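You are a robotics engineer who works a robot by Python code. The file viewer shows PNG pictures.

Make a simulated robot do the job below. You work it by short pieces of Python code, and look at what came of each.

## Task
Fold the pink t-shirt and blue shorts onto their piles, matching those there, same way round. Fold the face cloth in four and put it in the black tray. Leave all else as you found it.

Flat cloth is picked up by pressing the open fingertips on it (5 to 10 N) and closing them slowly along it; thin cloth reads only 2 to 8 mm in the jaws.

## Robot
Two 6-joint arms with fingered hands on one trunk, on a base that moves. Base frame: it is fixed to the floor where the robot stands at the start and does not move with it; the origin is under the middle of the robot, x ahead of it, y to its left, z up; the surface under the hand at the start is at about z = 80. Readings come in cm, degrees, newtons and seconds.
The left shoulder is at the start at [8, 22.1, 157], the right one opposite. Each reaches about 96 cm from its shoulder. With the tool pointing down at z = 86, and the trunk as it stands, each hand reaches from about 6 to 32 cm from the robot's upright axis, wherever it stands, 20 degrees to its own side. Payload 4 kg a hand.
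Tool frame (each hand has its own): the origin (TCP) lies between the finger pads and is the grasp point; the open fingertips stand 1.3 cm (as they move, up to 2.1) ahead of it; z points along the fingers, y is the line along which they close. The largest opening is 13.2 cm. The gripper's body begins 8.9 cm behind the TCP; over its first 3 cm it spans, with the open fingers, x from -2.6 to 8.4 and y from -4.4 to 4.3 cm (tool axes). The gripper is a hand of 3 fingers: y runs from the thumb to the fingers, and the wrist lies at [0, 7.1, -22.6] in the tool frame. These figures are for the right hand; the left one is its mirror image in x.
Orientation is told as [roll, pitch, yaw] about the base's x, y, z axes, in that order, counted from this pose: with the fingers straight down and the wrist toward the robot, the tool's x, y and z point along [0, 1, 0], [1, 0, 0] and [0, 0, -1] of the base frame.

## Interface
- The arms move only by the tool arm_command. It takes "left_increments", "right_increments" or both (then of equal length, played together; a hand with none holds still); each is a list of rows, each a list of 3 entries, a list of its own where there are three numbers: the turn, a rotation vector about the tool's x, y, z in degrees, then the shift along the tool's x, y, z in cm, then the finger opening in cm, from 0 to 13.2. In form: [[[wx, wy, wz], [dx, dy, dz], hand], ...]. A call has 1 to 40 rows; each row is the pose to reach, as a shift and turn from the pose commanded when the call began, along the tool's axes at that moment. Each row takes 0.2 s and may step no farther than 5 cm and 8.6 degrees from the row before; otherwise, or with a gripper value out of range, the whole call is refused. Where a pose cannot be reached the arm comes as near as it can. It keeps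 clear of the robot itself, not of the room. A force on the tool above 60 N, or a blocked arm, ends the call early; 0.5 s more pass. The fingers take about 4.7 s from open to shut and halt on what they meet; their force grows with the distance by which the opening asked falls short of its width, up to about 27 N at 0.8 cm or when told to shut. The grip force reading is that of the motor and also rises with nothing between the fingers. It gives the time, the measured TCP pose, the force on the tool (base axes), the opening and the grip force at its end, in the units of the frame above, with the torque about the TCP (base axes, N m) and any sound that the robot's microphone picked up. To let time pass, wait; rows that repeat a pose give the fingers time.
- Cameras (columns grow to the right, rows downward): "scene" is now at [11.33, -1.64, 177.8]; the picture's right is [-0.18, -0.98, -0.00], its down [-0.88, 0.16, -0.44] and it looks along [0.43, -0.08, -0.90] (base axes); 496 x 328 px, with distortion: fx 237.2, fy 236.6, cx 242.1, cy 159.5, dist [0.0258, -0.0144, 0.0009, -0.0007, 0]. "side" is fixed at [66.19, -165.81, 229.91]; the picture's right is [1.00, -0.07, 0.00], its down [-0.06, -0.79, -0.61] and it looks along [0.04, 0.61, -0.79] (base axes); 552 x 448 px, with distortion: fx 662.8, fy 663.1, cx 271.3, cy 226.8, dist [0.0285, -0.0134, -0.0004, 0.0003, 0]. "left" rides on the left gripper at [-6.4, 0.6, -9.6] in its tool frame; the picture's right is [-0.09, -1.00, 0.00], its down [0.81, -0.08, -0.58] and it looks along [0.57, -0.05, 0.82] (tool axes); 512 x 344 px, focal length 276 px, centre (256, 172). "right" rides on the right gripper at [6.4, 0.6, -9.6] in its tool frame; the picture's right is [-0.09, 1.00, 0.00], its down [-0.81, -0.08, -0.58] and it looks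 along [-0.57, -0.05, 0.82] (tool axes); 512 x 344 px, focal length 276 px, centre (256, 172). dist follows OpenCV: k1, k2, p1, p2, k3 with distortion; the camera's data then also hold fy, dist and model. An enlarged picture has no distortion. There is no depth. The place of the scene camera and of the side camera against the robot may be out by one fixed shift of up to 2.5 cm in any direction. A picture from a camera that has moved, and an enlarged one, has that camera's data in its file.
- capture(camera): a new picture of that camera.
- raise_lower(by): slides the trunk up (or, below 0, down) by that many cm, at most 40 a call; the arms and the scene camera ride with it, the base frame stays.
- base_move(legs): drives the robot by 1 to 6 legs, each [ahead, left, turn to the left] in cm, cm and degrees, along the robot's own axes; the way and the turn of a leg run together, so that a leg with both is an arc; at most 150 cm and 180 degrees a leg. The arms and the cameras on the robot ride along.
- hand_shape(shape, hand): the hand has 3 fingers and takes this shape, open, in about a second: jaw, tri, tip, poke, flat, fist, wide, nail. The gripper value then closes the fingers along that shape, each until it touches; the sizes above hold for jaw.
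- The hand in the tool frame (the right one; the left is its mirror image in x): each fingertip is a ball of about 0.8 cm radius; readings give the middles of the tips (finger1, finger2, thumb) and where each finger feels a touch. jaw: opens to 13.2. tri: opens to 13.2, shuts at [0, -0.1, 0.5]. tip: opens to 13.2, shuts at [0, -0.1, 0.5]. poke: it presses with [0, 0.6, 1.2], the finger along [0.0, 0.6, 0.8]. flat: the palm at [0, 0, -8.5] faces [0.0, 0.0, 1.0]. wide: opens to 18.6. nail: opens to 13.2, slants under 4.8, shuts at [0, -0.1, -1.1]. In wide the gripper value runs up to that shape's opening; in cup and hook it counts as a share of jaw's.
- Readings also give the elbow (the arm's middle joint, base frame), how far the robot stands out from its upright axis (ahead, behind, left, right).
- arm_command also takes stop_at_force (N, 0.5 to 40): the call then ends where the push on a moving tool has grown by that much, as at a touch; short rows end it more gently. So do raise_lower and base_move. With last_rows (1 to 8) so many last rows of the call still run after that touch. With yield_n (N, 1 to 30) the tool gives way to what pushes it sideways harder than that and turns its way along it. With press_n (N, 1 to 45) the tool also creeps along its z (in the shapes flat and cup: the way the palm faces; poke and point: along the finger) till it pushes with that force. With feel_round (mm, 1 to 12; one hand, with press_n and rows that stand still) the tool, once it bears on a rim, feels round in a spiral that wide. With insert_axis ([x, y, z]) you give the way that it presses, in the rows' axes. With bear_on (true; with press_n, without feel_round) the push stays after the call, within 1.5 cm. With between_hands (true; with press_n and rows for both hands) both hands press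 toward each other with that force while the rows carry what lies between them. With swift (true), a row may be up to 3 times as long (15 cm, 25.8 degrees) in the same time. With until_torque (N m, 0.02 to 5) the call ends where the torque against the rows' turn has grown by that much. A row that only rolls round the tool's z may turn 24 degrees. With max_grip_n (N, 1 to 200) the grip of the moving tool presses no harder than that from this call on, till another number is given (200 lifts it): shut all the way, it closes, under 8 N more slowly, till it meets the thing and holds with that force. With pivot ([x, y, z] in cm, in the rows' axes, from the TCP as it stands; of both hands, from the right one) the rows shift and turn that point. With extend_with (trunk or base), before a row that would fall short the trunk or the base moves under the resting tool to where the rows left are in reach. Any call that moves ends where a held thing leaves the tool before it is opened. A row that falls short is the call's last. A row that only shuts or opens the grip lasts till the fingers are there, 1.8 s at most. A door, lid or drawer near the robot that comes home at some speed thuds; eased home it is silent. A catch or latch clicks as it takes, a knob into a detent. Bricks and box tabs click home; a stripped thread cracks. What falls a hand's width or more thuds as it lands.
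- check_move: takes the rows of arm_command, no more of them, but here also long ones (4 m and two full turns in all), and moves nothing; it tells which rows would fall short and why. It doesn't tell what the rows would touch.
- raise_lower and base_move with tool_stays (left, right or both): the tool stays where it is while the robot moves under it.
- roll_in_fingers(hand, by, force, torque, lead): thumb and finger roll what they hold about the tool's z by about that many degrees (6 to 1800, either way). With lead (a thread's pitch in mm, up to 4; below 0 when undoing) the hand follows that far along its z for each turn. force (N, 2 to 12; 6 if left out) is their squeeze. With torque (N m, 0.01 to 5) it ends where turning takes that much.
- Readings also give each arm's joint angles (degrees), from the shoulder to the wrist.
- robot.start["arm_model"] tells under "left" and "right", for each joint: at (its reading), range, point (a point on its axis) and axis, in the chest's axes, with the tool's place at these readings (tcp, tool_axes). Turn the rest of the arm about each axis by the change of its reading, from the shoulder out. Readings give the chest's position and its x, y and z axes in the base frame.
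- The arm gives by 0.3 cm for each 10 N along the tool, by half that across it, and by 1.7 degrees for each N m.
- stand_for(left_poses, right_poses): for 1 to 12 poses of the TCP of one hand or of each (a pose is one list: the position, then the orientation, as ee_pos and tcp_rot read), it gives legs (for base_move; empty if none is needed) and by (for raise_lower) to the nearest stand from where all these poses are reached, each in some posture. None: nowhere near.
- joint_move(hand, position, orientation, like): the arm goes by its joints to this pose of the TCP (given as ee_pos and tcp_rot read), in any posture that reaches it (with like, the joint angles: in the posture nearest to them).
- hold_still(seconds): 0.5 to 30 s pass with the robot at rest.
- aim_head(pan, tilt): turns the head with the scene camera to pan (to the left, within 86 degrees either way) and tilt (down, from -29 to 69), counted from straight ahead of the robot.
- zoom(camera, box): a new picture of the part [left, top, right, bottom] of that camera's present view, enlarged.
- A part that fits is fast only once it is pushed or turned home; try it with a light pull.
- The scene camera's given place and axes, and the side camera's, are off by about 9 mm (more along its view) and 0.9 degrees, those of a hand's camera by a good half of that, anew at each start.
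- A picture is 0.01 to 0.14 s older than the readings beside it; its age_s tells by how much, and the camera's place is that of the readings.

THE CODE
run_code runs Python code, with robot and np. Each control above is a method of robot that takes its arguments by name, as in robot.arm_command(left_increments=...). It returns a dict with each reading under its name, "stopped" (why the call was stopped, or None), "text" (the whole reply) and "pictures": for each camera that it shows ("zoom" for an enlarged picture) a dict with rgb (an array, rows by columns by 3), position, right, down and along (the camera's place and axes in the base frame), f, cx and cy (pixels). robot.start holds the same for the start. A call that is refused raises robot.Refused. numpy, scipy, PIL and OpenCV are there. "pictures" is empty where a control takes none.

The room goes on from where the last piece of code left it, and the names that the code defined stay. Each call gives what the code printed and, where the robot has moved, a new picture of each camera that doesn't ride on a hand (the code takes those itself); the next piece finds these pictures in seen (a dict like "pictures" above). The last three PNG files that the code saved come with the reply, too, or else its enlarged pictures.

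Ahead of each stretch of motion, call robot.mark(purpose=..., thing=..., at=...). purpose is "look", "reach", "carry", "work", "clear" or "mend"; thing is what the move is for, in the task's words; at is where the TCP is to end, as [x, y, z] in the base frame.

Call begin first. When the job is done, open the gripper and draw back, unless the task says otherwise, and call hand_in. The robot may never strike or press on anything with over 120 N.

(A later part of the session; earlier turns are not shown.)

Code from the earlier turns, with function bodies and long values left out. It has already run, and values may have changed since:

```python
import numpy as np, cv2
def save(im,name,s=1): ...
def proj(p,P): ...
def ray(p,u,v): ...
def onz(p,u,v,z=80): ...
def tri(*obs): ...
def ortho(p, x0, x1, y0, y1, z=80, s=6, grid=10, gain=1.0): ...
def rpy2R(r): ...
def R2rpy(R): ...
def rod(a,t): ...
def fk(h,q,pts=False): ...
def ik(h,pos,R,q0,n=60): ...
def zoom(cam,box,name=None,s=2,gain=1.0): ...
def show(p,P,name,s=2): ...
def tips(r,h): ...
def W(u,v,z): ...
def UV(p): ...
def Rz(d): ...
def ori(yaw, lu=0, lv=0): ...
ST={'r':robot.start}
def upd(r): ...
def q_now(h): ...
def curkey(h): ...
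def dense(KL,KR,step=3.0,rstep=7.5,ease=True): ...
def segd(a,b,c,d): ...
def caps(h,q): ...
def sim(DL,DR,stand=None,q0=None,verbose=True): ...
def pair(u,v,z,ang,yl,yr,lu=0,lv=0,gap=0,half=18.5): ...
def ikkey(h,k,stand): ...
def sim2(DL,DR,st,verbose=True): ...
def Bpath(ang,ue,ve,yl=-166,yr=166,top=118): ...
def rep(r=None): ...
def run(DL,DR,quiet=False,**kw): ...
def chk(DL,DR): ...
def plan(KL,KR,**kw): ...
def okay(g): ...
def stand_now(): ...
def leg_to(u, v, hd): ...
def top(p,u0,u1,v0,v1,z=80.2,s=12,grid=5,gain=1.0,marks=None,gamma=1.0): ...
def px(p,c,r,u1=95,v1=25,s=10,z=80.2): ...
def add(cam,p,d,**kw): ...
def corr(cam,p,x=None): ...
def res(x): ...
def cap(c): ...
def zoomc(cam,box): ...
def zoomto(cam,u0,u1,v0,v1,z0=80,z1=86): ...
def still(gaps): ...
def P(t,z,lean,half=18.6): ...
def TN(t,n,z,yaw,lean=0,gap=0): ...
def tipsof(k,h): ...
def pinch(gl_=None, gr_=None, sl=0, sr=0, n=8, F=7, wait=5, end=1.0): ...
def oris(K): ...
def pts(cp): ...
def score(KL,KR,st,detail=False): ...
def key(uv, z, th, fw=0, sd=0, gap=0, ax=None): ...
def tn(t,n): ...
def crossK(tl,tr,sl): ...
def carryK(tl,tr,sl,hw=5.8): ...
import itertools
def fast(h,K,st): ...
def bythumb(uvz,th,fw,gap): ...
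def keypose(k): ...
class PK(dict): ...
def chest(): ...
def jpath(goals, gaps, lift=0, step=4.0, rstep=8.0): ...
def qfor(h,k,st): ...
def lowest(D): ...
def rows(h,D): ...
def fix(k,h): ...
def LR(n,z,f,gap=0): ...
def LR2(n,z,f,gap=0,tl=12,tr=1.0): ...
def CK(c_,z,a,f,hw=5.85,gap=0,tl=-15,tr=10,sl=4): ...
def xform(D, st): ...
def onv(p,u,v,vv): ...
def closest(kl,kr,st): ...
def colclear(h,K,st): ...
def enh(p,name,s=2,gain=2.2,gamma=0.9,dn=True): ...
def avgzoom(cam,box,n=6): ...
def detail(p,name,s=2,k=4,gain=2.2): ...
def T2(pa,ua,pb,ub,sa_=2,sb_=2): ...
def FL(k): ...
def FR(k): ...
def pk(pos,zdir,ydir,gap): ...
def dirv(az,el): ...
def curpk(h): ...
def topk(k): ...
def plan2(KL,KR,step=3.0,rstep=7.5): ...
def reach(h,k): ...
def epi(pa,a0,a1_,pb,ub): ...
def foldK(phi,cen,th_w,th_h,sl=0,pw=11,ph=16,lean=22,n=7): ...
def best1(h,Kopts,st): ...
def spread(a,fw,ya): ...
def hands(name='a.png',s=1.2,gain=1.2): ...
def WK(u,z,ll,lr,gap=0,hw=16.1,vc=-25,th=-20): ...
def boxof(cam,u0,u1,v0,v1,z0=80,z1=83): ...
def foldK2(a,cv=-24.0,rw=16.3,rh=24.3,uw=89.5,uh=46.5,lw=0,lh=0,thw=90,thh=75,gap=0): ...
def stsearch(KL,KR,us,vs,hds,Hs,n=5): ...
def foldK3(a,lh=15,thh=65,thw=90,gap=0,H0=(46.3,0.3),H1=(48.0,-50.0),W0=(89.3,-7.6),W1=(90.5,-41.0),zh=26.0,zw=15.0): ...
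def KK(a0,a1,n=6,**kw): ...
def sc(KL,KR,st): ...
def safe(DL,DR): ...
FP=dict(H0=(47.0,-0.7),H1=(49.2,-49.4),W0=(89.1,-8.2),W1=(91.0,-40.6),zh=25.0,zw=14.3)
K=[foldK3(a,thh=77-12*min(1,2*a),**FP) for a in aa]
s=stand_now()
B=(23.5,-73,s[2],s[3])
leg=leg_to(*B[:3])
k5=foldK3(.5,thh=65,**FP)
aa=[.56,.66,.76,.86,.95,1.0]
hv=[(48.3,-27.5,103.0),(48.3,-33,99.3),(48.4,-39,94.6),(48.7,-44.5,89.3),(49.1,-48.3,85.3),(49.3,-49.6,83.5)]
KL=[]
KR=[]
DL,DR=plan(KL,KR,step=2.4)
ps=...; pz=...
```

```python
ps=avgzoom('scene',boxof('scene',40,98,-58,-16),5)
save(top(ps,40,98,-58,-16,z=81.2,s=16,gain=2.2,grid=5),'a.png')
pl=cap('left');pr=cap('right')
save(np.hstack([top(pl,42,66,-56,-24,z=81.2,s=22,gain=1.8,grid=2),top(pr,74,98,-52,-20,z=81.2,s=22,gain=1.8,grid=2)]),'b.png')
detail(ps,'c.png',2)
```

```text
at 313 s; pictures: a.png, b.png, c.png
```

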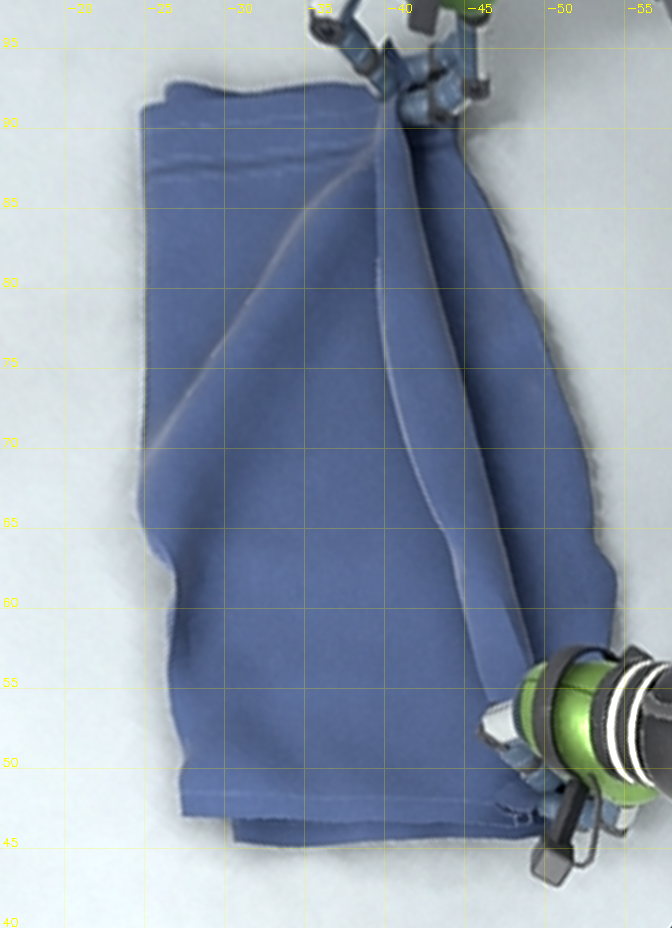

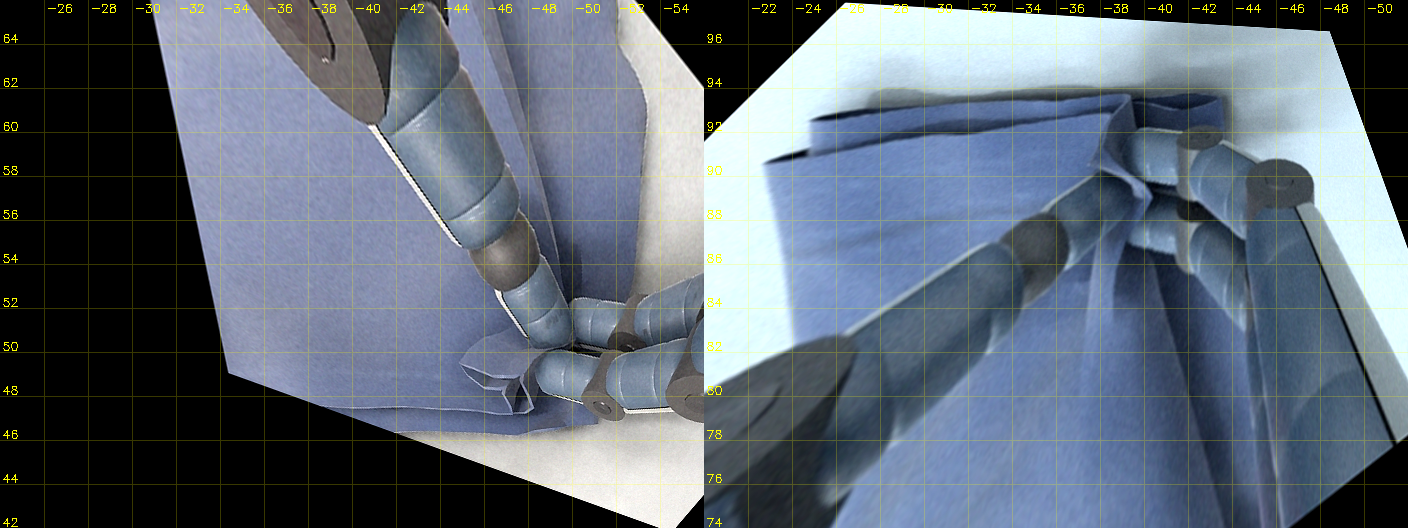

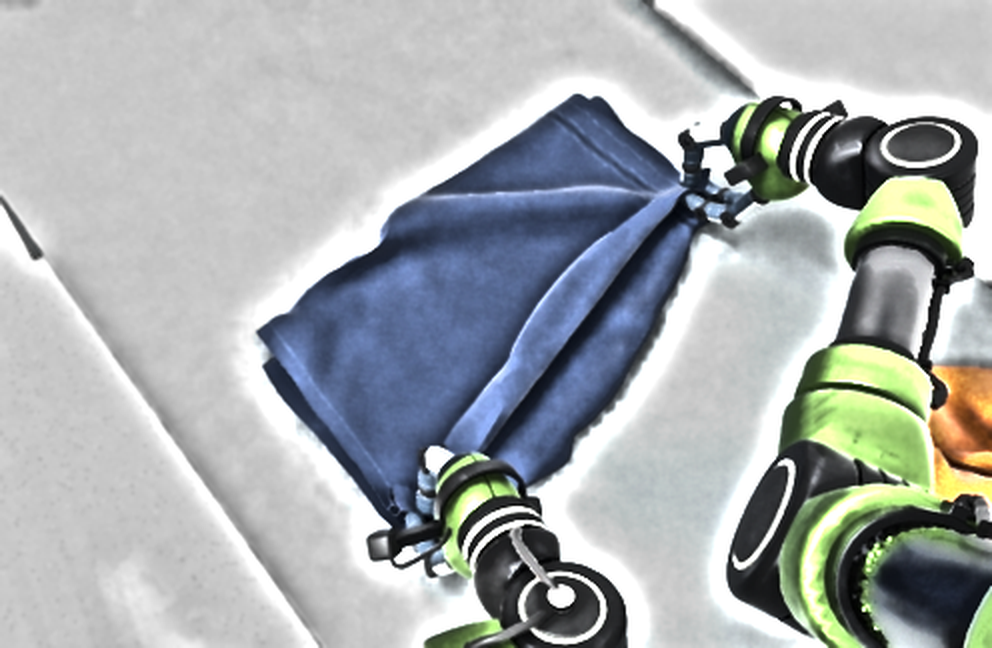

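```python
KL=[FL(key((48.2,-50.5),83.3,65,20,0,0,85)),FL(key((48.3,-50.2),83.4,66,12,0,2.0,80)),FL(bythumb((49.6,-46.0,83.1),68,-4,4.8)),FL(bythumb((49.5,-46.6,82.35),68,-13,5.0)),FL(bythumb((49.2,-53.0,82.35),68,-14,5.0)),FL(bythumb((49.0,-55.0,85),66,-10,5.0))]
KR=[FR(key((90.6,-40.9),83.3,90,20,0,0)),FR(key((90.6,-40.7),83.4,90,12,0,2.0)),FR(bythumb((89.3,-37.3,83.2),90,-4,4.4)),FR(bythumb((89.3,-37.9,82.5),90,-13,4.6)),FR(bythumb((89.3,-43.5,82.5),90,-14,4.6)),FR(bythumb((89.0,-45.5,85),88,-10,4.6))]
DL,DR=plan(KL,KR,step=1.8,rstep=6)
print(np.array([np.r_[tipsof(k,'left')[2],tipsof(k,'left')[:2,2].min(),tipsof(k2,'right')[2],tipsof(k2,'right')[:2,2].min()] for k,k2 in zip(DL,DR)]).round(1))
print(safe(DL,DR))
```

```text
[[ 49.  -49.3  83.3  82.5  90.7 -39.8  83.3  82.6]
 [ 48.6 -49.6  83.2  82.4  90.6 -39.9  83.2  82.5]
 [ 48.7 -49.3  83.2  82.4  90.6 -39.6  83.2  82.5]
 [ 48.9 -48.8  83.3  82.4  90.6 -39.1  83.3  82.5]
 [ 49.1 -48.3  83.3  82.5  90.6 -38.7  83.4  82.6]
 [ 49.3 -47.6  83.4  82.7  90.3 -38.2  83.4  82.7]
 [ 49.4 -46.9  83.4  82.9  89.9 -37.8  83.4  83. ]
 [ 49.5 -46.3  83.3  83.2  89.5 -37.5  83.4  83.3]
 [ 49.6 -46.   83.1  83.5  89.3 -37.3  83.2  83.6]
 [ 49.5 -46.3  82.5  83.7  89.3 -37.6  82.7  83.8]
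 [ 49.5 -47.   82.3  83.8  89.3 -38.3  82.5  83.9]
 [ 49.4 -48.6  82.3  83.9  89.3 -39.6  82.5  83.9]
 [ 49.3 -50.6  82.3  83.9  89.3 -41.4  82.5  83.9]
 [ 49.2 -52.5  82.3  83.9  89.3 -43.1  82.5  84. ]
 [ 49.1 -53.8  82.8  84.3  89.2 -44.3  83.   84.4]
 [ 49.  -54.6  84.2  85.5  89.1 -45.1  84.3  85.4]
 [ 49.  -55.   85.   86.1  89.  -45.5  85.   86. ]]
n 17 L err 0.0@16 mg 24 jump 7 | R err 0.0@16 mg 34 jump 7 | clear 2.0@16 [ -70.    1.  100.  -28.  -91. -111.] [ 34.  15.  82.  25. -81. 122.]
True
at 313 s; pictures: scene, side
```

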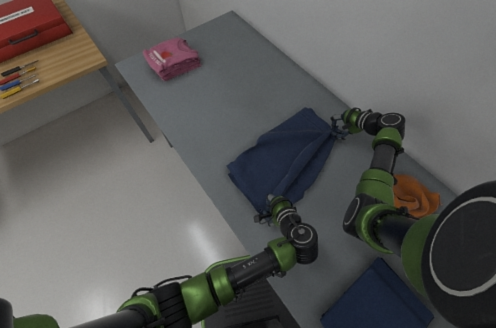

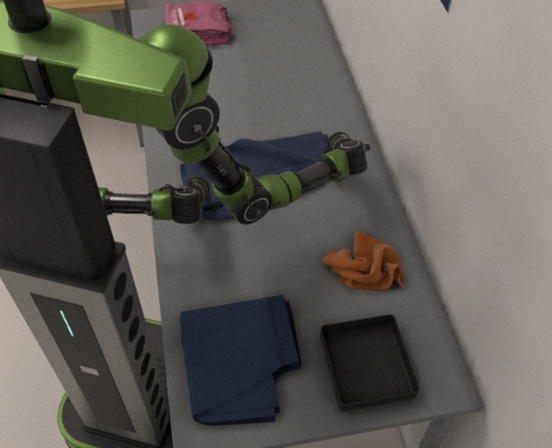

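```python
robot.mark(purpose='clear',thing='blue shorts, let go and brush the turned edge outward',at=W(*KL[-1][:3]).tolist())
run(DL,DR)
hands('a.png',1.3,1.6)
ps=avgzoom('scene',boxof('scene',40,98,-58,-16),4)
save(top(ps,40,98,-58,-16,z=81.2,s=16,gain=2.2,grid=5),'b.png')
detail(ps,'c.png',2)
```

```text
t 316.7 stopped: None
  left [  47.7  -58.    86.  -113.8   -3.9   -9.1] gap 4.86 grip 0.0 F [-0.4, 0.9, 0.5] q [ -71.    1.  100.  -29.  -91. -110.]
  right [ 88.9 -48.5  85.9 -92.   -0.7  -9.9] gap 4.45 grip 0.0 F [-0.5, -0.2, 1.4] q [ 34.  15.  83.  26. -82. 122.]
at 317 s; pictures: scene, side, a.png, b.png, c.png
```

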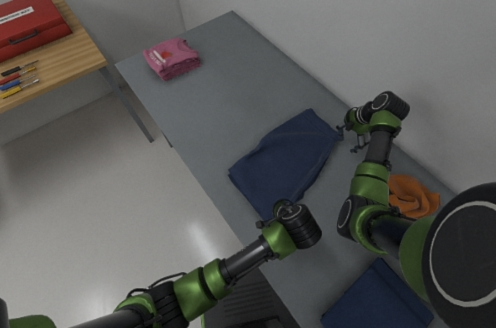

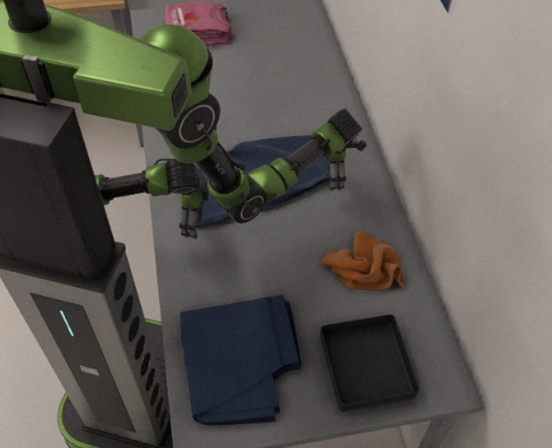

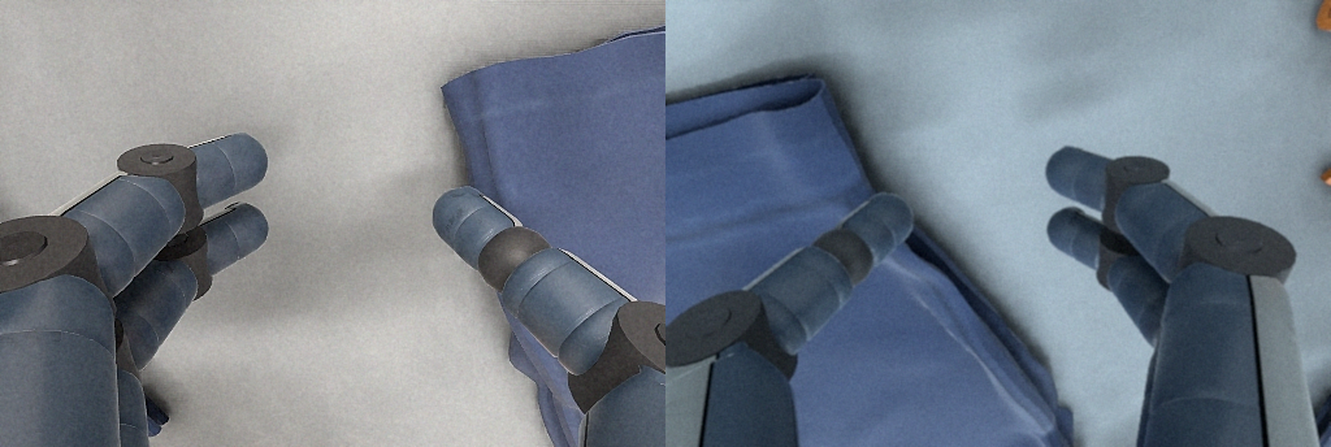

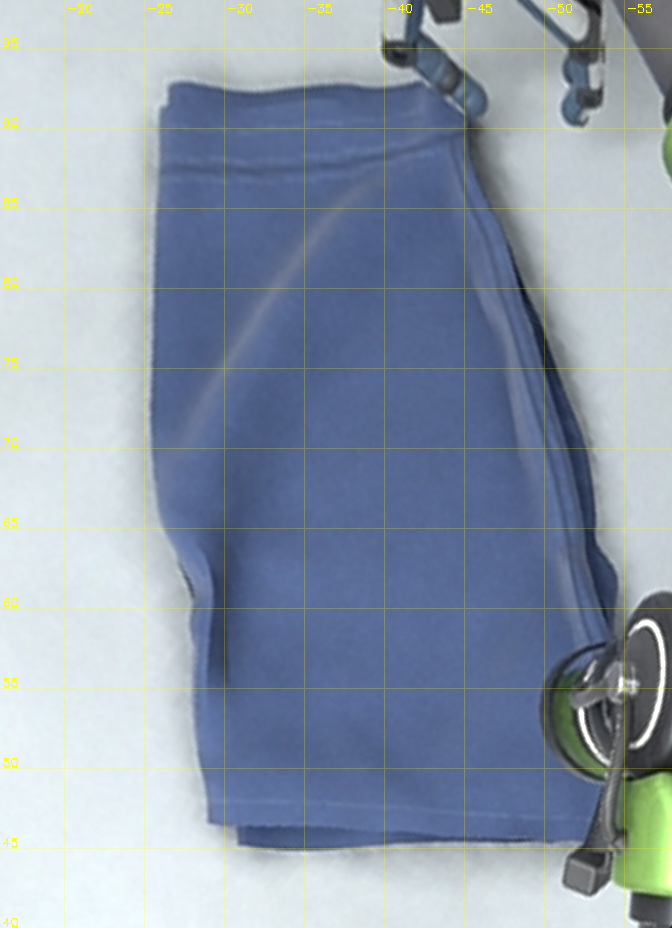

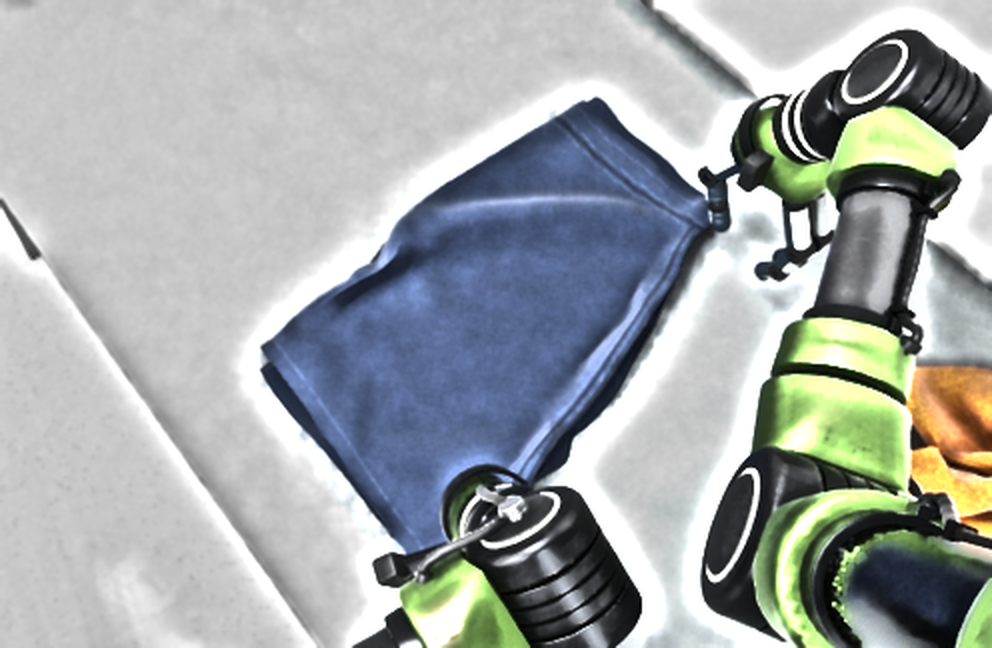

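```python
def BK(u,z,fw,vl,vr,gap=0,toe=0): return key((u,vl),z,toe,fw,0,gap,0),key((u,vr),z,-toe,fw,0,gap,0)
def two(L): return np.array([k[0] for k in L]),np.array([k[1] for k in L])
PL,PR=two([BK(65.3,z,0,-29,-48) for z in (81.4,90,100,112.5)])
print(stsearch(PL,PR,np.arange(0,22,3),[-38.5],[0],[144,147,150,153],6))
LL,LR=two([BK(u,z,fw,-86.5,-105.5) for u,z,fw in ((69.5,112.5,0),(69.5,108,0),(64,101,8),(52,91,18),(43.3,85,24),(39,88,24))])
print(stsearch(LL,LR,np.arange(-16,8,3),[-96],[0],[144,147,150,153],6))
pz=avgzoom('side',boxof('side',36,100,-120,-56),4)
save(top(pz,36,100,-120,-56,z=82.2,s=14,gain=2.4,grid=5),'a.png')
```

```text
[(np.float64(9.0), (np.int64(21), -38.5, 0, 153)), (np.float64(7.8), (np.int64(18), -38.5, 0, 153)), (np.float64(7.6), (np.int64(21), -38.5, 0, 150)), (np.float64(6.8), (np.int64(15), -38.5, 0, 153)), (np.float64(6.5), (np.int64(18), -38.5, 0, 150)), (np.float64(6.1), (np.int64(21), -38.5, 0, 147))]
[(np.float64(4.2), (np.int64(-10), -96, 0, 153)), (np.float64(4.2), (np.int64(5), -96, 0, 153)), (np.float64(3.9), (np.int64(-7), -96, 0, 153)), (np.float64(3.9), (np.int64(2), -96, 0, 153)), (np.float64(3.8), (np.int64(-4), -96, 0, 153)), (np.float64(3.8), (np.int64(-1), -96, 0, 153))]
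at 317 s; pictures: a.png
```

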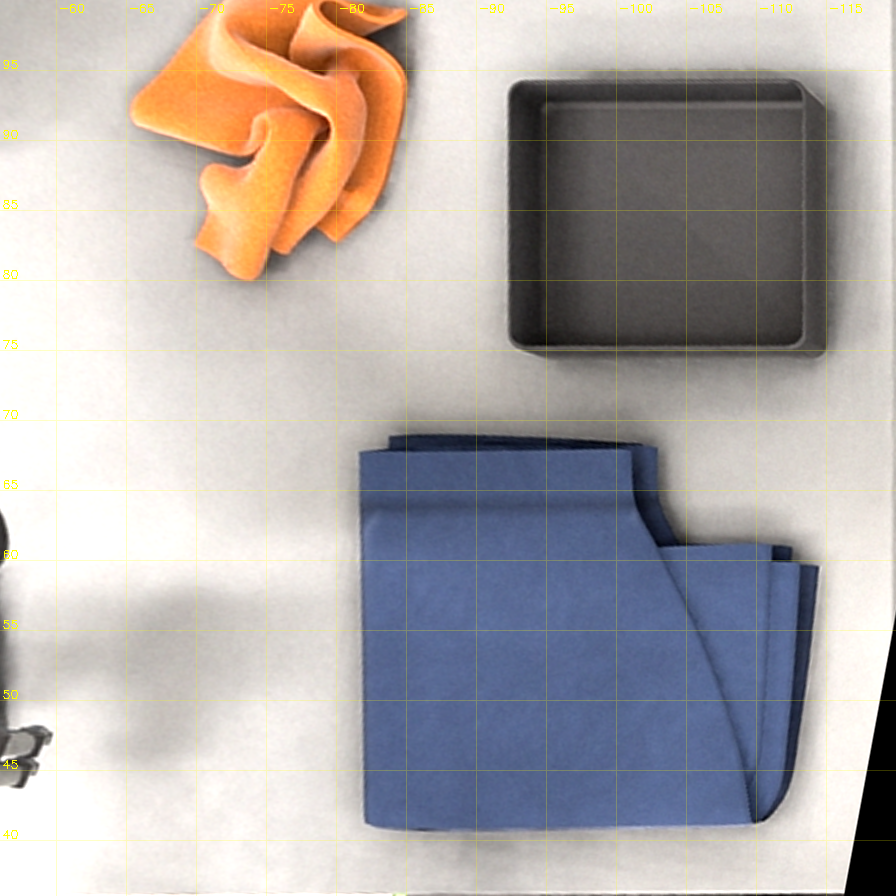

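```python
for toe in (0,6):
  for lt in (0,10):
    PL,PR=two([BK(65.3,z,f,-29,-48,toe=toe) for z,f in ((81.4,0),(90,0),(100,lt/2),(112.5,lt))])
    print(toe,lt,[(float(a),[float(x) for x in b]) for a,b in stsearch(PL,PR,np.arange(0,22,3),[-38.5],[0],[144,147,150,153],3)])
    LL,LR=two([BK(u,z,fw,-86.5,-105.5,toe=toe) for u,z,fw in ((69.5,112.5,lt),(69.5,108,lt),(64,101,max(8,lt)),(52,91,18),(43.3,85,24),(39,88,24))])
    print('   ',[(float(a),[float(x) for x in b]) for a,b in stsearch(LL,LR,np.arange(-16,8,3),[-96],[0],[144,147,150,153],3)])
score(PL,PR,(12,-38.5,0,150),True);score(LL,LR,(-2,-96,0,150),True);
```

```text
0 0 [(9.0, [21.0, -38.5, 0.0, 153.0]), (7.8, [18.0, -38.5, 0.0, 153.0]), (7.6, [21.0, -38.5, 0.0, 150.0])]
    [(4.2, [-10.0, -96.0, 0.0, 153.0]), (4.2, [5.0, -96.0, 0.0, 153.0]), (3.9, [-7.0, -96.0, 0.0, 153.0])]
0 10 [(12.1, [21.0, -38.5, 0.0, 153.0]), (10.4, [18.0, -38.5, 0.0, 153.0]), (9.2, [21.0, -38.5, 0.0, 150.0])]
    [(6.0, [-13.0, -96.0, 0.0, 153.0]), (5.5, [5.0, -96.0, 0.0, 153.0]), (5.4, [-10.0, -96.0, 0.0, 153.0])]
6 0 [(8.2, [21.0, -38.5, 0.0, 153.0]), (8.1, [18.0, -38.5, 0.0, 153.0]), (8.0, [9.0, -38.5, 0.0, 153.0])]
    [(8.0, [-7.0, -96.0, 0.0, 153.0]), (7.9, [-10.0, -96.0, 0.0, 144.0]), (7.9, [-10.0, -96.0, 0.0, 147.0])]
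6 10 [(8.4, [21.0, -38.5, 0.0, 153.0]), (8.3, [18.0, -38.5, 0.0, 153.0]), (8.3, [21.0, -38.5, 0.0, 150.0])]
    [(8.1, [-13.0, -96.0, 0.0, 150.0]), (8.1, [-10.0, -96.0, 0.0, 153.0]), (8.1, [-7.0, -96.0, 0.0, 153.0])]
L [ 86.  69.  24.  39.  30.  38.  13. 142.  88.] R [ 86.  69.  24.  39.  30.  38.  12. 142.  88.] clear 2.7 3
L [ 70.  43.  42.  50.  44.  29.  11. 103.  43.] R [ 71.  43.  41.  51.  44.  28.  11. 103.  43.] clear 2.7 0
at 317 s; pictures: none, as the robot has not moved
```

```python
H=stand_now()[3];S1=(8,-38.5,0,H);S2=(-4,-96,0,H)
PL,PR=two([BK(65.3,z,f,-29,-48,toe=5) for z,f in ((81.4,0),(90,0),(100,4),(112.5,8))])
LL,LR=two([BK(u,z,fw,-86.5,-105.5,toe=5) for u,z,fw in ((69.5,112.5,8),(69.5,108,8),(64,101,10),(52,91,18),(43.3,85,24),(39,88,24))])
score(PL,PR,S1,True);score(LL,LR,S2,True)
hl,hr=BK(62,92,0,-27.5,-49.5,gap=4.5,toe=5)
xl=xform([hl],S1)[0];xr=xform([hr],S1)[0];print(UV(xl['p']),UV(xr['p']))
DL,DR=plan2([FL(key((46,-54),91,67,-5,0,4.7)),xl],[FR(key((84,-46),91,85,-5,0,4.5)),xr],step=4.0)
if safe(DL,DR):
    robot.mark(purpose='reach',thing='blue shorts, cross fold line',at=W(65.3,-29,82.6).tolist())
    run(DL,DR)
    leg=leg_to(*S1[:3]);print(leg)
    r=upd(robot.base_move(legs=[leg]));print(r['stopped'],stand_now().round(1));rep()
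    hands('a.png',1.3,1.6)
    pz=avgzoom('side',boxof('side',40,98,-58,-16),3)
    ps=avgzoom('scene',boxof('scene',40,98,-58,-16),3)
    save(np.hstack([top(ps,40,98,-58,-16,z=81.2,s=14,gain=2.2,grid=5),top(pz,40,98,-58,-16,z=81.2,s=14,gain=2.0,grid=5)]),'b.png')
```

```text
L [ 88.  76.  28.  45.  21.  45.   8. 146. 102.] R [ 89.  76.  28.  45.  21.  45.   7. 147. 101.] clear 2.9 3
L [ 73.  44.  32.  48.  37.  32.   8. 115.  48.] R [ 74.  44.  32.  49.  37.  32.   8. 115.  47.] clear 2.9 0
[ 38.  -19.7  92. ] [ 57.7 -29.4  92. ]
n 13 L err 0.0@10 mg 14 jump 6 | R err 16.1@12 mg 0 jump 8 | clear 1.6@1 [ -17.    5.  103.  -14.  -72. -158.] [-17.   7. 103. -14. -72. 172.]
right hand would fall short: row 10, 11, 12, 13 (row 10: joint 6 at its end (1 is at the shoulder); short by 3.5 cm and 3.0 degrees; no clear posture reaches the last pose from here; it does with the base -10.0 cm ahead and 0.0 to the left and the trunk moved by -30.0; with extend_with the robot looks for a place from which the rows are in reach)
left fingertips at the last pose, as now bent (base
at 317 s; pictures: scene, side
```

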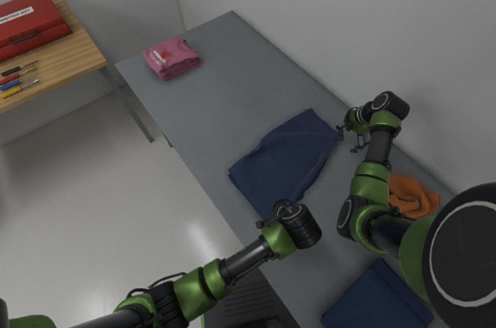

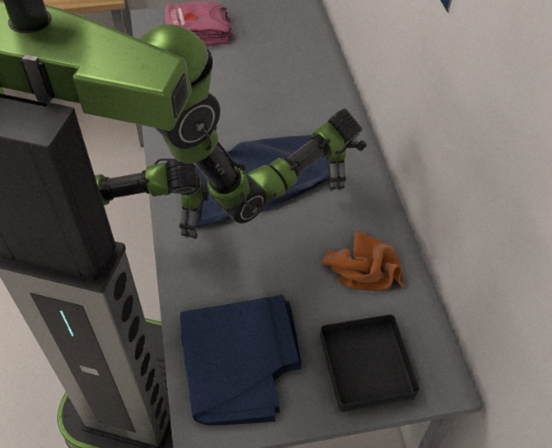

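```python
s=stand_now()
print(fast('left',[curkey('left')],s)[2].round(),fast('right',[curkey('right')],s)[2].round())
sgL=np.sign(fast('left',[curkey('left')],s)[2][0,5]);sgR=np.sign(fast('right',[curkey('right')],s)[2][0,5])
def scb(KL,KR,st,sl,sr):
    ml,_,ql=fast('left',KL,st);mr,_,qr=fast('right',KR,st)
    if min(ml.min(),mr.min())<0: return min(ml.min(),mr.min())
    if (abs(ql[0,5])>90 and np.sign(ql[0,5])!=sl) or (abs(qr[0,5])>90 and np.sign(qr[0,5])!=sr): return -50
    return sc(KL,KR,st)
def sts(KL,KR,us,vs,hds,Hs,sl,sr,n=5):
    out=sorted([(round(float(scb(KL,KR,st,sl,sr)),1),tuple(float(x) for x in st)) for st in itertools.product(us,vs,hds,Hs)],key=lambda x:-x[0]);return out[:n]
def BK(u,z,fw,vl,vr,gap=0,tl=0,tr=0,sd=0): return key((u,vl),z,tl,fw,-sd,gap,0),key((u,vr),z,tr,fw,sd,gap,0)
for tl,tr in ((0,0),(5,5),(8,0),(0,8)):
    PL,PR=two([BK(65.3,z,f,-29,-48,0,tl,tr) for z,f in ((81.4,0),(90,0),(100,4),(112.5,8))])
    LL,LR=two([BK(u,z,fw,-86.5,-105.5,0,tl,tr) for u,z,fw in ((69.5,112.5,8),(69.5,108,8),(64,101,10),(52,91,18),(43.3,85,24),(39,88,24))])
    print(tl,tr,sts(PL,PR,np.arange(6,24,4),np.arange(-30,0,4),[-40,-30,-20,-10,0],[144],sgL,sgR,3))
    print('    ',sts(LL,LR,np.arange(-10,18,4),np.arange(-88,-56,4),[-40,-30,-20,-10,0],[144],sgL,sgR,3))
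```

```text
[[-70.   2.  99.  29.  91. 111.]] [[-34.  16.  81.  26.  81. 122.]]
0 0 [(12.5, (18.0, -2.0, -20.0, 144.0)), (12.1, (14.0, -2.0, -30.0, 144.0)), (12.0, (14.0, -2.0, -20.0, 144.0))]
     [(9.9, (-2.0, -60.0, -20.0, 144.0)), (9.9, (6.0, -64.0, -40.0, 144.0)), (9.8, (2.0, -60.0, -30.0, 144.0))]
5 5 [(14.3, (14.0, -2.0, -20.0, 144.0)), (13.8, (18.0, -6.0, -10.0, 144.0)), (12.9, (14.0, -6.0, -20.0, 144.0))]
     [(12.5, (-2.0, -64.0, -20.0, 144.0)), (12.4, (2.0, -64.0, -30.0, 144.0)), (11.7, (6.0, -68.0, -40.0, 144.0))]
8 0 [(11.4, (14.0, -2.0, -20.0, 144.0)), (10.2, (14.0, -2.0, -30.0, 144.0)), (10.2, (18.0, -2.0, -20.0, 144.0))]
     [(9.9, (6.0, -64.0, -40.0, 144.0)), (8.8, (2.0, -64.0, -30.0, 144.0)), (8.4, (-2.0, -64.0, -20.0, 144.0))]
0 8 [(16.0, (14.0, -2.0, -20.0, 144.0)), (15.7, (18.0, -6.0, -10.0, 144.0)), (15.4, (10.0, -6.0, -20.0, 144.0))]
     [(15.0, (6.0, -68.0, -40.0, 144.0)), (14.5, (-2.0, -64.0, -20.0, 144.0)), (14.4, (2.0, -64.0, -30.0, 144.0))]
at 317 s; pictures: none, as the robot has not moved
```

```python
S1=(12,-5,-20,H);S2=(-2,-64,-20,H);TL,TR=2,7
PL,PR=two([BK(65.3,z,f,-29,-48,0,TL,TR) for z,f in ((81.4,0),(90,0),(100,4),(112.5,8))])
print(scb(PL,PR,S1,sgL,sgR));score(PL,PR,S1,True)
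hl,hr=BK(63,92,0,-27.5,-49,4.5,TL,TR)
xl=xform([hl],S1)[0];xr=xform([hr],S1)[0];print(UV(xl['p']),UV(xr['p']))
DL,DR=plan2([FL(key((47.5,-54),91,68,-5,0,4.7)),xl],[FR(key((86.5,-46),91,88,-5,0,4.5)),xr],step=4.0)
if safe(DL,DR):
    robot.mark(purpose='reach',thing='blue shorts, cross fold line',at=W(65.3,-29,82.6).tolist())
    run(DL,DR)
    leg=leg_to(*S1[:3]);print(leg)
    r=upd(robot.base_move(legs=[leg]));print(r['stopped'],stand_now().round(1));rep()
    hands('a.png',1.3,1.6)
    pz=avgzoom('side',boxof('side',40,98,-58,-16),3)
    ps=avgzoom('scene',boxof('scene',40,98,-58,-16),3)
    save(np.hstack([top(ps,40,98,-58,-16,z=81.2,s=14,gain=2.2,grid=5),top(pz,40,98,-58,-16,z=81.2,s=14,gain=2.0,grid=5)]),'b.png')
```

```text
15.4
L [ 71.  90.  47.  20.  17.  55.  33. 124. 130.] R [102.  86.  41.  26.  25.  44.  15. 139. 121.] clear 5.3 3
[ 51.9 -24.7  92. ] [ 73.3 -27.   92. ]
n 12 L err 0.0@9 mg 20 jump 5 | R err 0.0@1 mg 26 jump 6 | clear 1.7@1 [ -35.   19.   85.  -33.  -81. -125.] [  6.  18.  87.  22. -71. 146.]
t 320.1 stopped: None
  left [ 51.8 -24.7  91.9 -93.9  -0.   -0.1] gap 4.54 grip 0.1 F [-0.5, -0.5, 0.7] q [ -35.   19.   86.  -33.  -81. -125.]
  right [ 73.3 -26.9  92.  -89.2   0.6   0.2] gap 4.45 grip 0.1 F [-0.9, 0.6, 1.3] q [  6.  17.  89.  21. -71. 147.]
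[15.567844047702321, 74.14822538691031, -84.0]
None [ 11.1  -4.2 -19.5 144. ]
t 324.4 stopped: None
  left [  62.4  -26.1   91.9 -177.6   -0.1   -0. ] gap 4.54 grip 0.1 F [0.8, 0.7, 0.0] q [ -35.   19.   86.  -33.  -81. -125.]
  right [  62.5  -47.7   92.  -172.9    0.3   -0.4] gap 4.45 grip 0.1 F [0.1, 0.8, 0.6] q [  6.  17.  89.  21. -71. 147.]
at 324 s; pictures: scene, side, a.png, b.png
```

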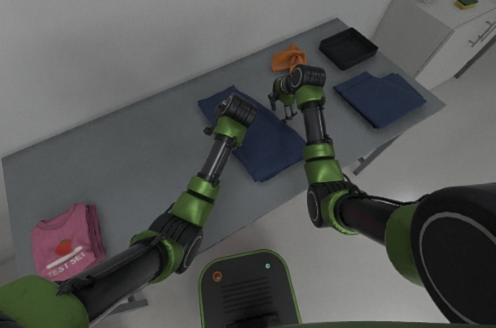

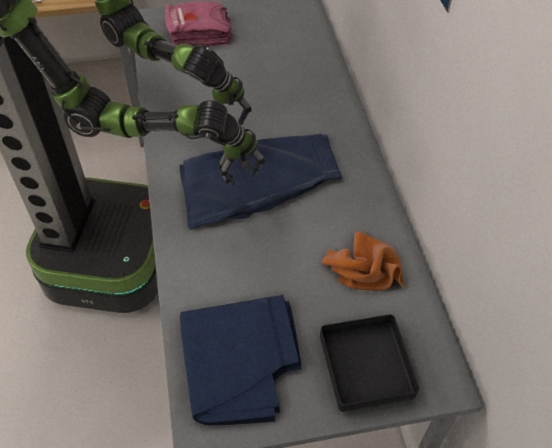

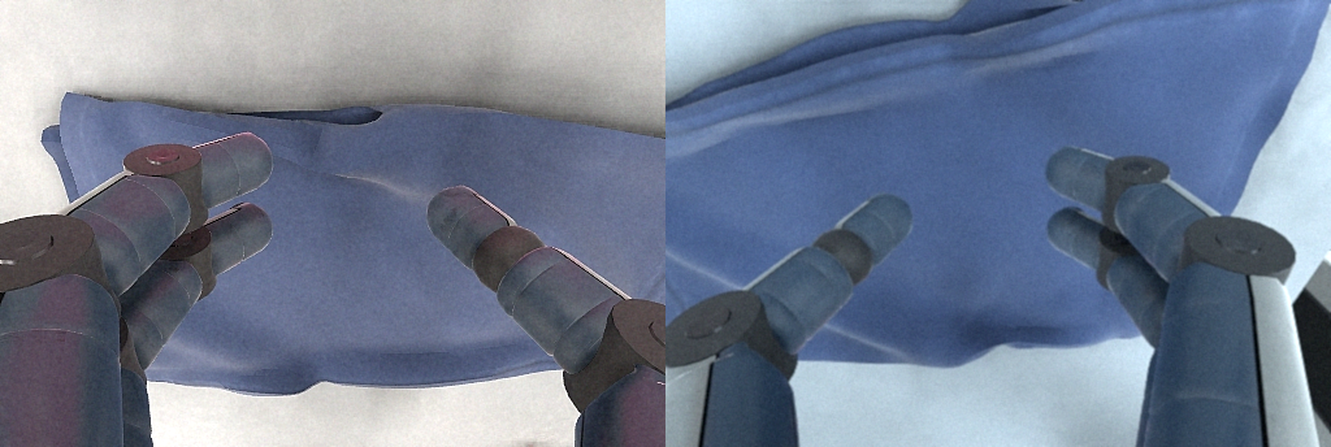

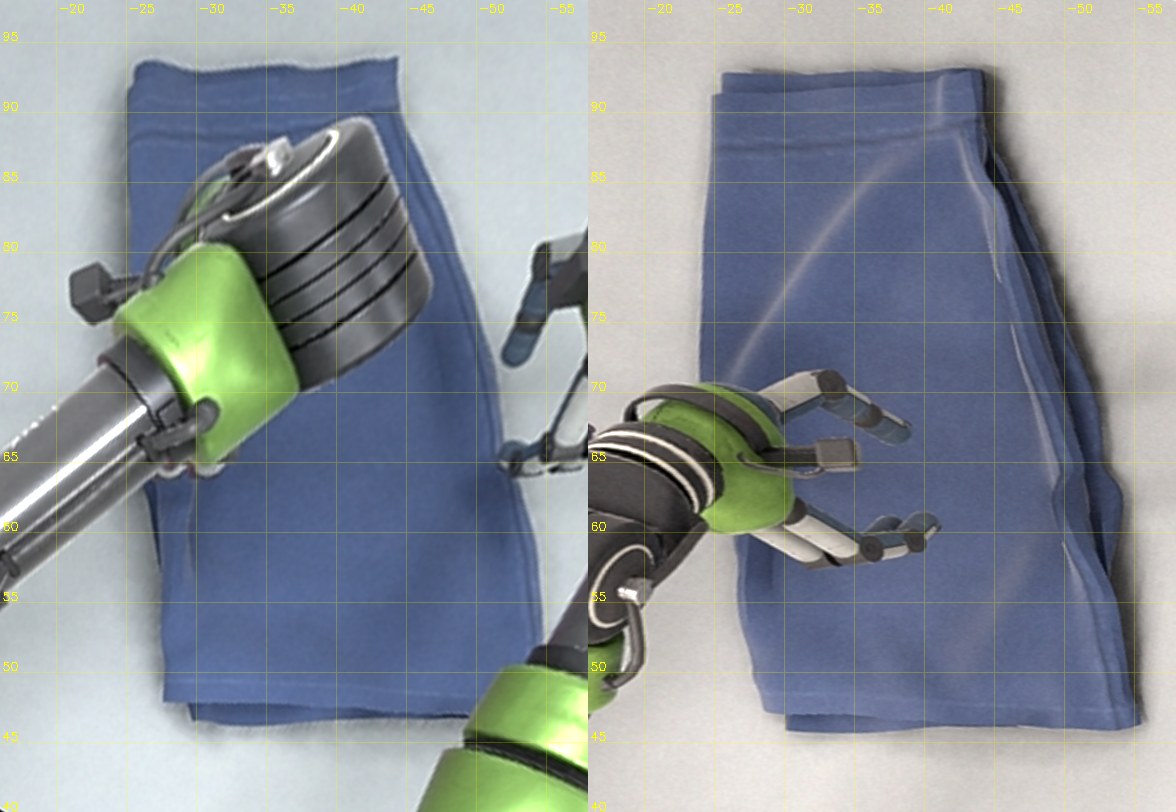

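```python
pl=cap('left');pr=cap('right')
save(np.hstack([top(pl,44,96,-58,-18,z=81.3,s=16,gain=1.8,grid=2),top(pr,44,96,-58,-18,z=81.3,s=16,gain=1.8,grid=2)]),'a.png')
```

```text
at 324 s; pictures: a.png
```

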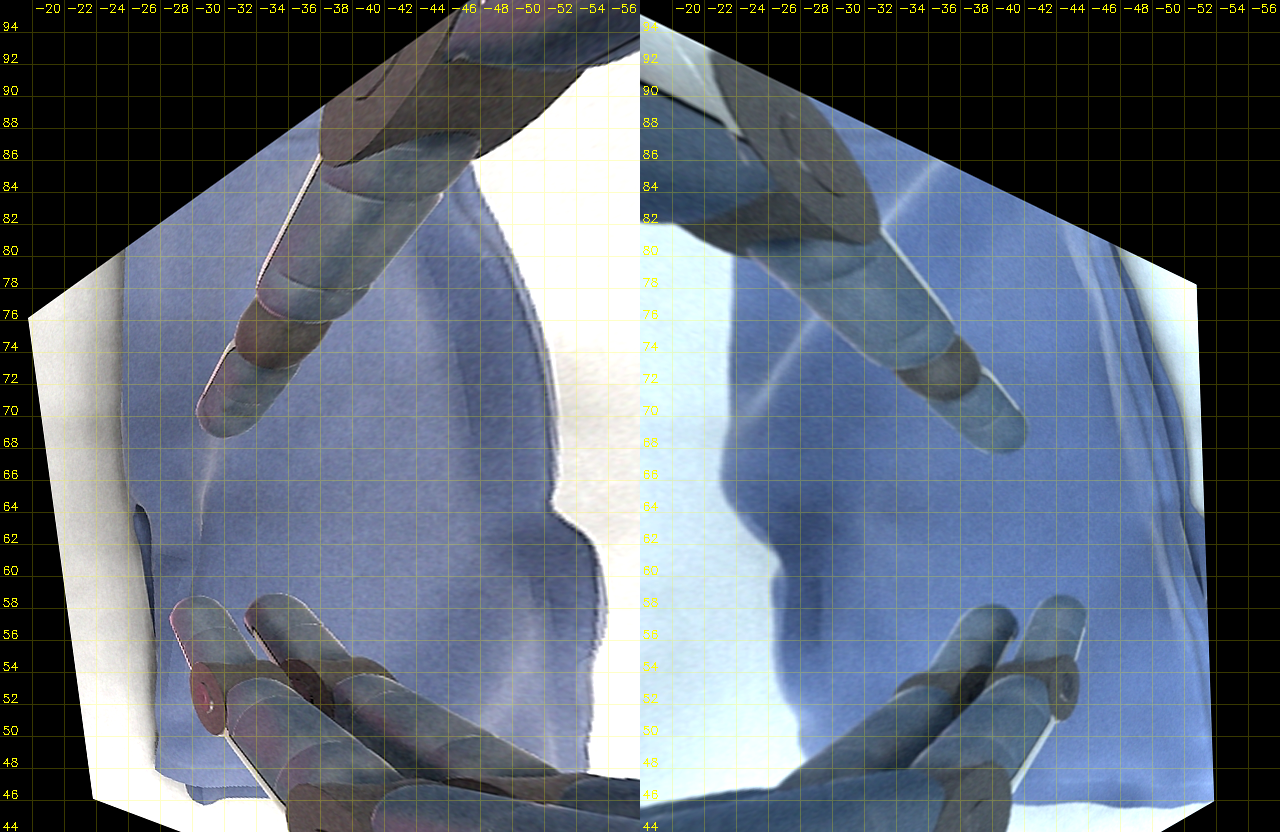

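```python
kl=FL(key((65.3,-29.4),82.7,TL,0,0,4.7));kr=FR(key((65.7,-48.3),82.7,TR,0,0,4.7))
kl0=FL(key((65.0,-29.0),86,TL,0,0,4.7));kr0=FR(key((65.3,-48.3),86,TR,0,0,4.7))
DL,DR=plan([kl0,kl],[kr0,kr],step=2.5)
if safe(DL,DR):
    run(DL,DR)
    hands('a.png',1.3,1.6)
    robot.mark(purpose='work',thing='blue shorts, pinch both ends of the cross fold line',at=W(65.3,-29.4,81.7).tolist())
    r=pinch(4.7,4.7,0,0,n=10,F=8,wait=5,end=0.3)
    hands('b.png',1.5,1.6)
    print([l for l in ST['r']['text'].split('\n') if 'touch' in l or 'fingertips' in l])
```

```text
n 7 L err 0.0@4 mg 35 jump 5 | R err 0.0@6 mg 26 jump 5 | clear 5.6@5 [ -34.   28.   57.  -36.  -64. -114.] [  5.  23.  64.  25. -54. 140.]
t 327.0 stopped: None
  left [  65.4  -29.4   82.8 -178.1    0.2   -0.1] gap 4.54 grip 0.1 F [0.0, -0.1, 0.6] q [ -34.   26.   59.  -36.  -65. -114.]
  right [  65.7  -48.2   82.7 -172.9   -0.1   -0.2] gap 4.61 grip 0.0 F [0.4, 0.5, 1.2] q [  5.  22.  65.  24. -54. 140.]
t 333.9 stopped: None
  left [  65.3  -29.5   81.6 -178.1    0.2   -0.1] gap 1.06 grip 26.7 F [-1.4, -0.9, 7.6] q [ -34.   28.   55.  -37.  -62. -112.]
  right [  65.8  -48.3   81.6 -172.9   -0.1   -0.3] gap 1.5 grip 27.0 F [-2.0, 1.6, 7.2] q [  5.  23.  62.  25. -52. 139.]
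['left_fingertips: [[-1.2, 0.88, 0.33], [1.24, 0.68, 0.28], [0.07, -0.51, -0.08]]', 'right_fingertips: [[1.18, 1.0, 0.19], [-1.14, 0.84, 0.18], [-0.04, -0.68, -0.08]]']
at 334 s; pictures: scene, side, a.png, b.png
```

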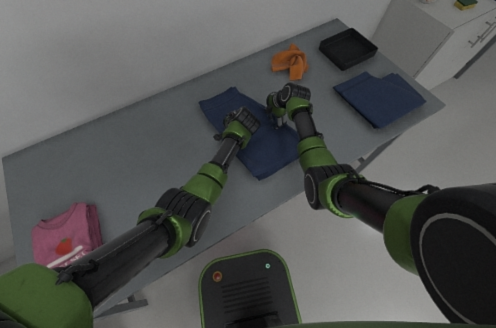

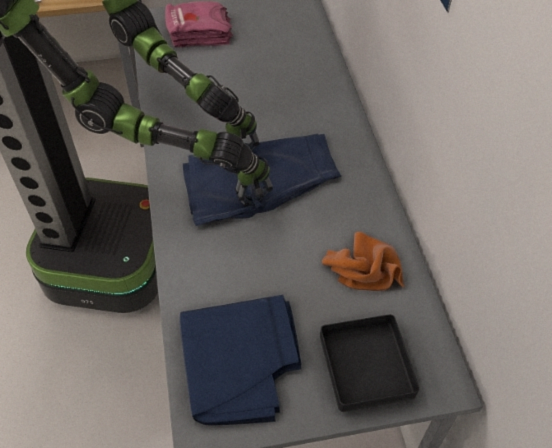

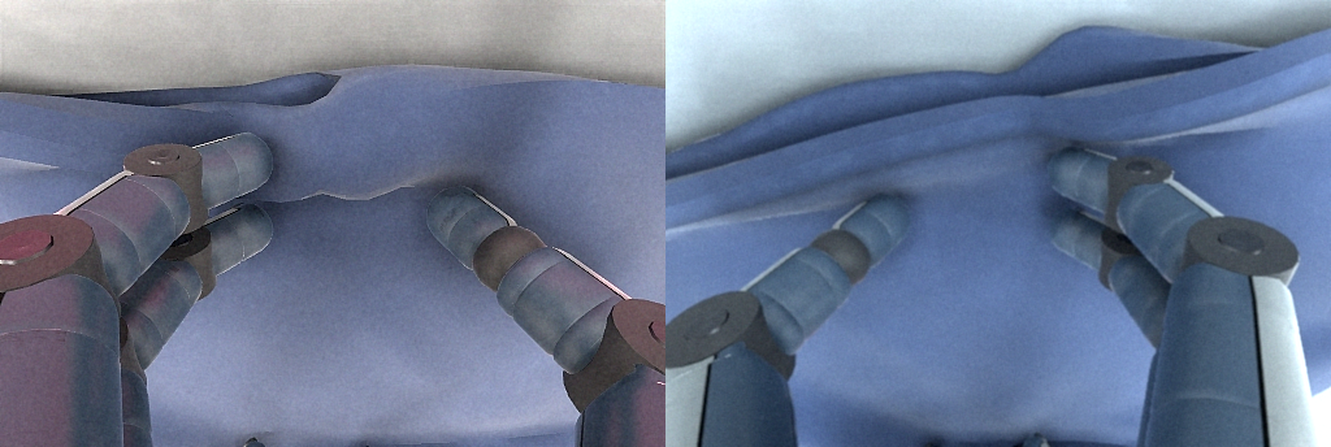

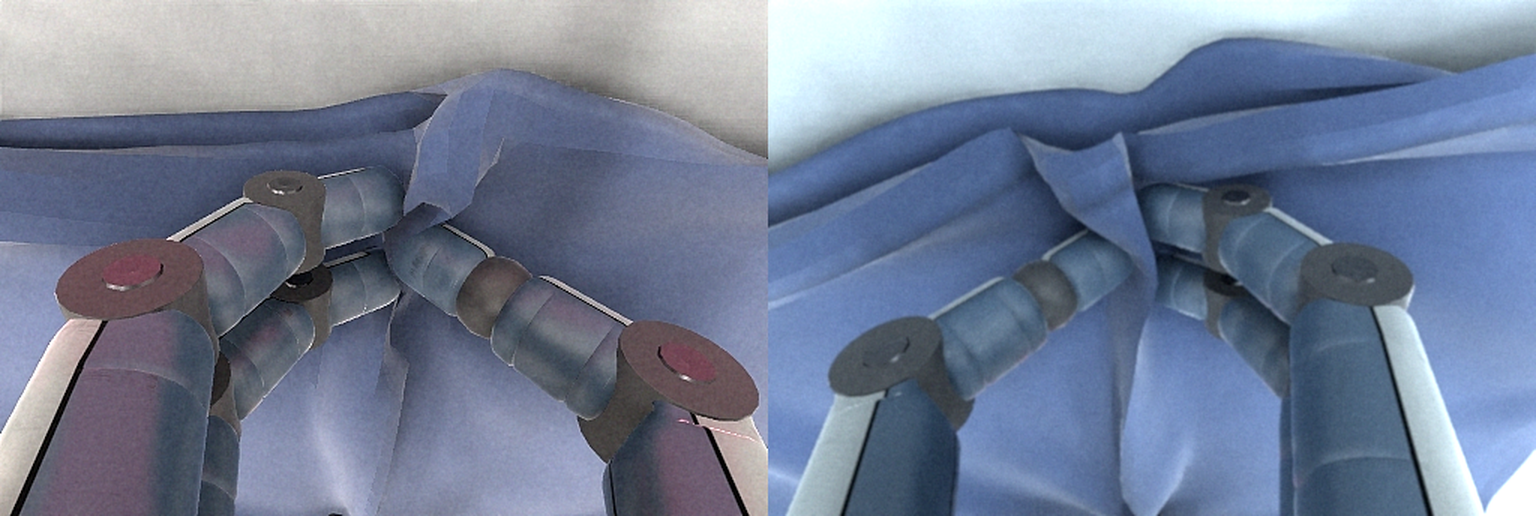

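```python
kl=FL(key((65.3,-29.5),86.5,TL,0,0,0));kr=FR(key((65.8,-48.3),86.5,TR,0,0,0))
DL,DR=plan([kl],[kr],step=1.6)
if safe(DL,DR):
    robot.mark(purpose='carry',thing='blue shorts',at=W(65.3,-29.5,112.5).tolist())
    run(DL,DR)
    hands('a.png',1.5,1.6)
    pz=avgzoom('side',boxof('side',42,96,-58,-22,80,88),3);save(np.clip(pz['rgb']*2.2,0,255),'b.png',1.8)
```

```text
n 6 L err 0.0@1 mg 45 jump 3 | R err 0.0@3 mg 29 jump 2 | clear 5.2@5 [ -34.   27.   64.  -35.  -70. -118.] [  5.  23.  70.  23. -60. 143.]
t 335.6 stopped: None
  left [  65.4  -29.4   86.1 -178.    -0.2    0.2] gap 0.96 grip 26.9 F [0.7, -1.7, -0.2] q [ -34.   26.   65.  -34.  -70. -118.]
  right [  65.7  -48.3   86.1 -172.9    0.3    0.2] gap 1.09 grip 27.1 F [0.3, 3.2, -0.7] q [  5.  22.  72.  23. -60. 142.]
at 336 s; pictures: scene, side, a.png, b.png
```

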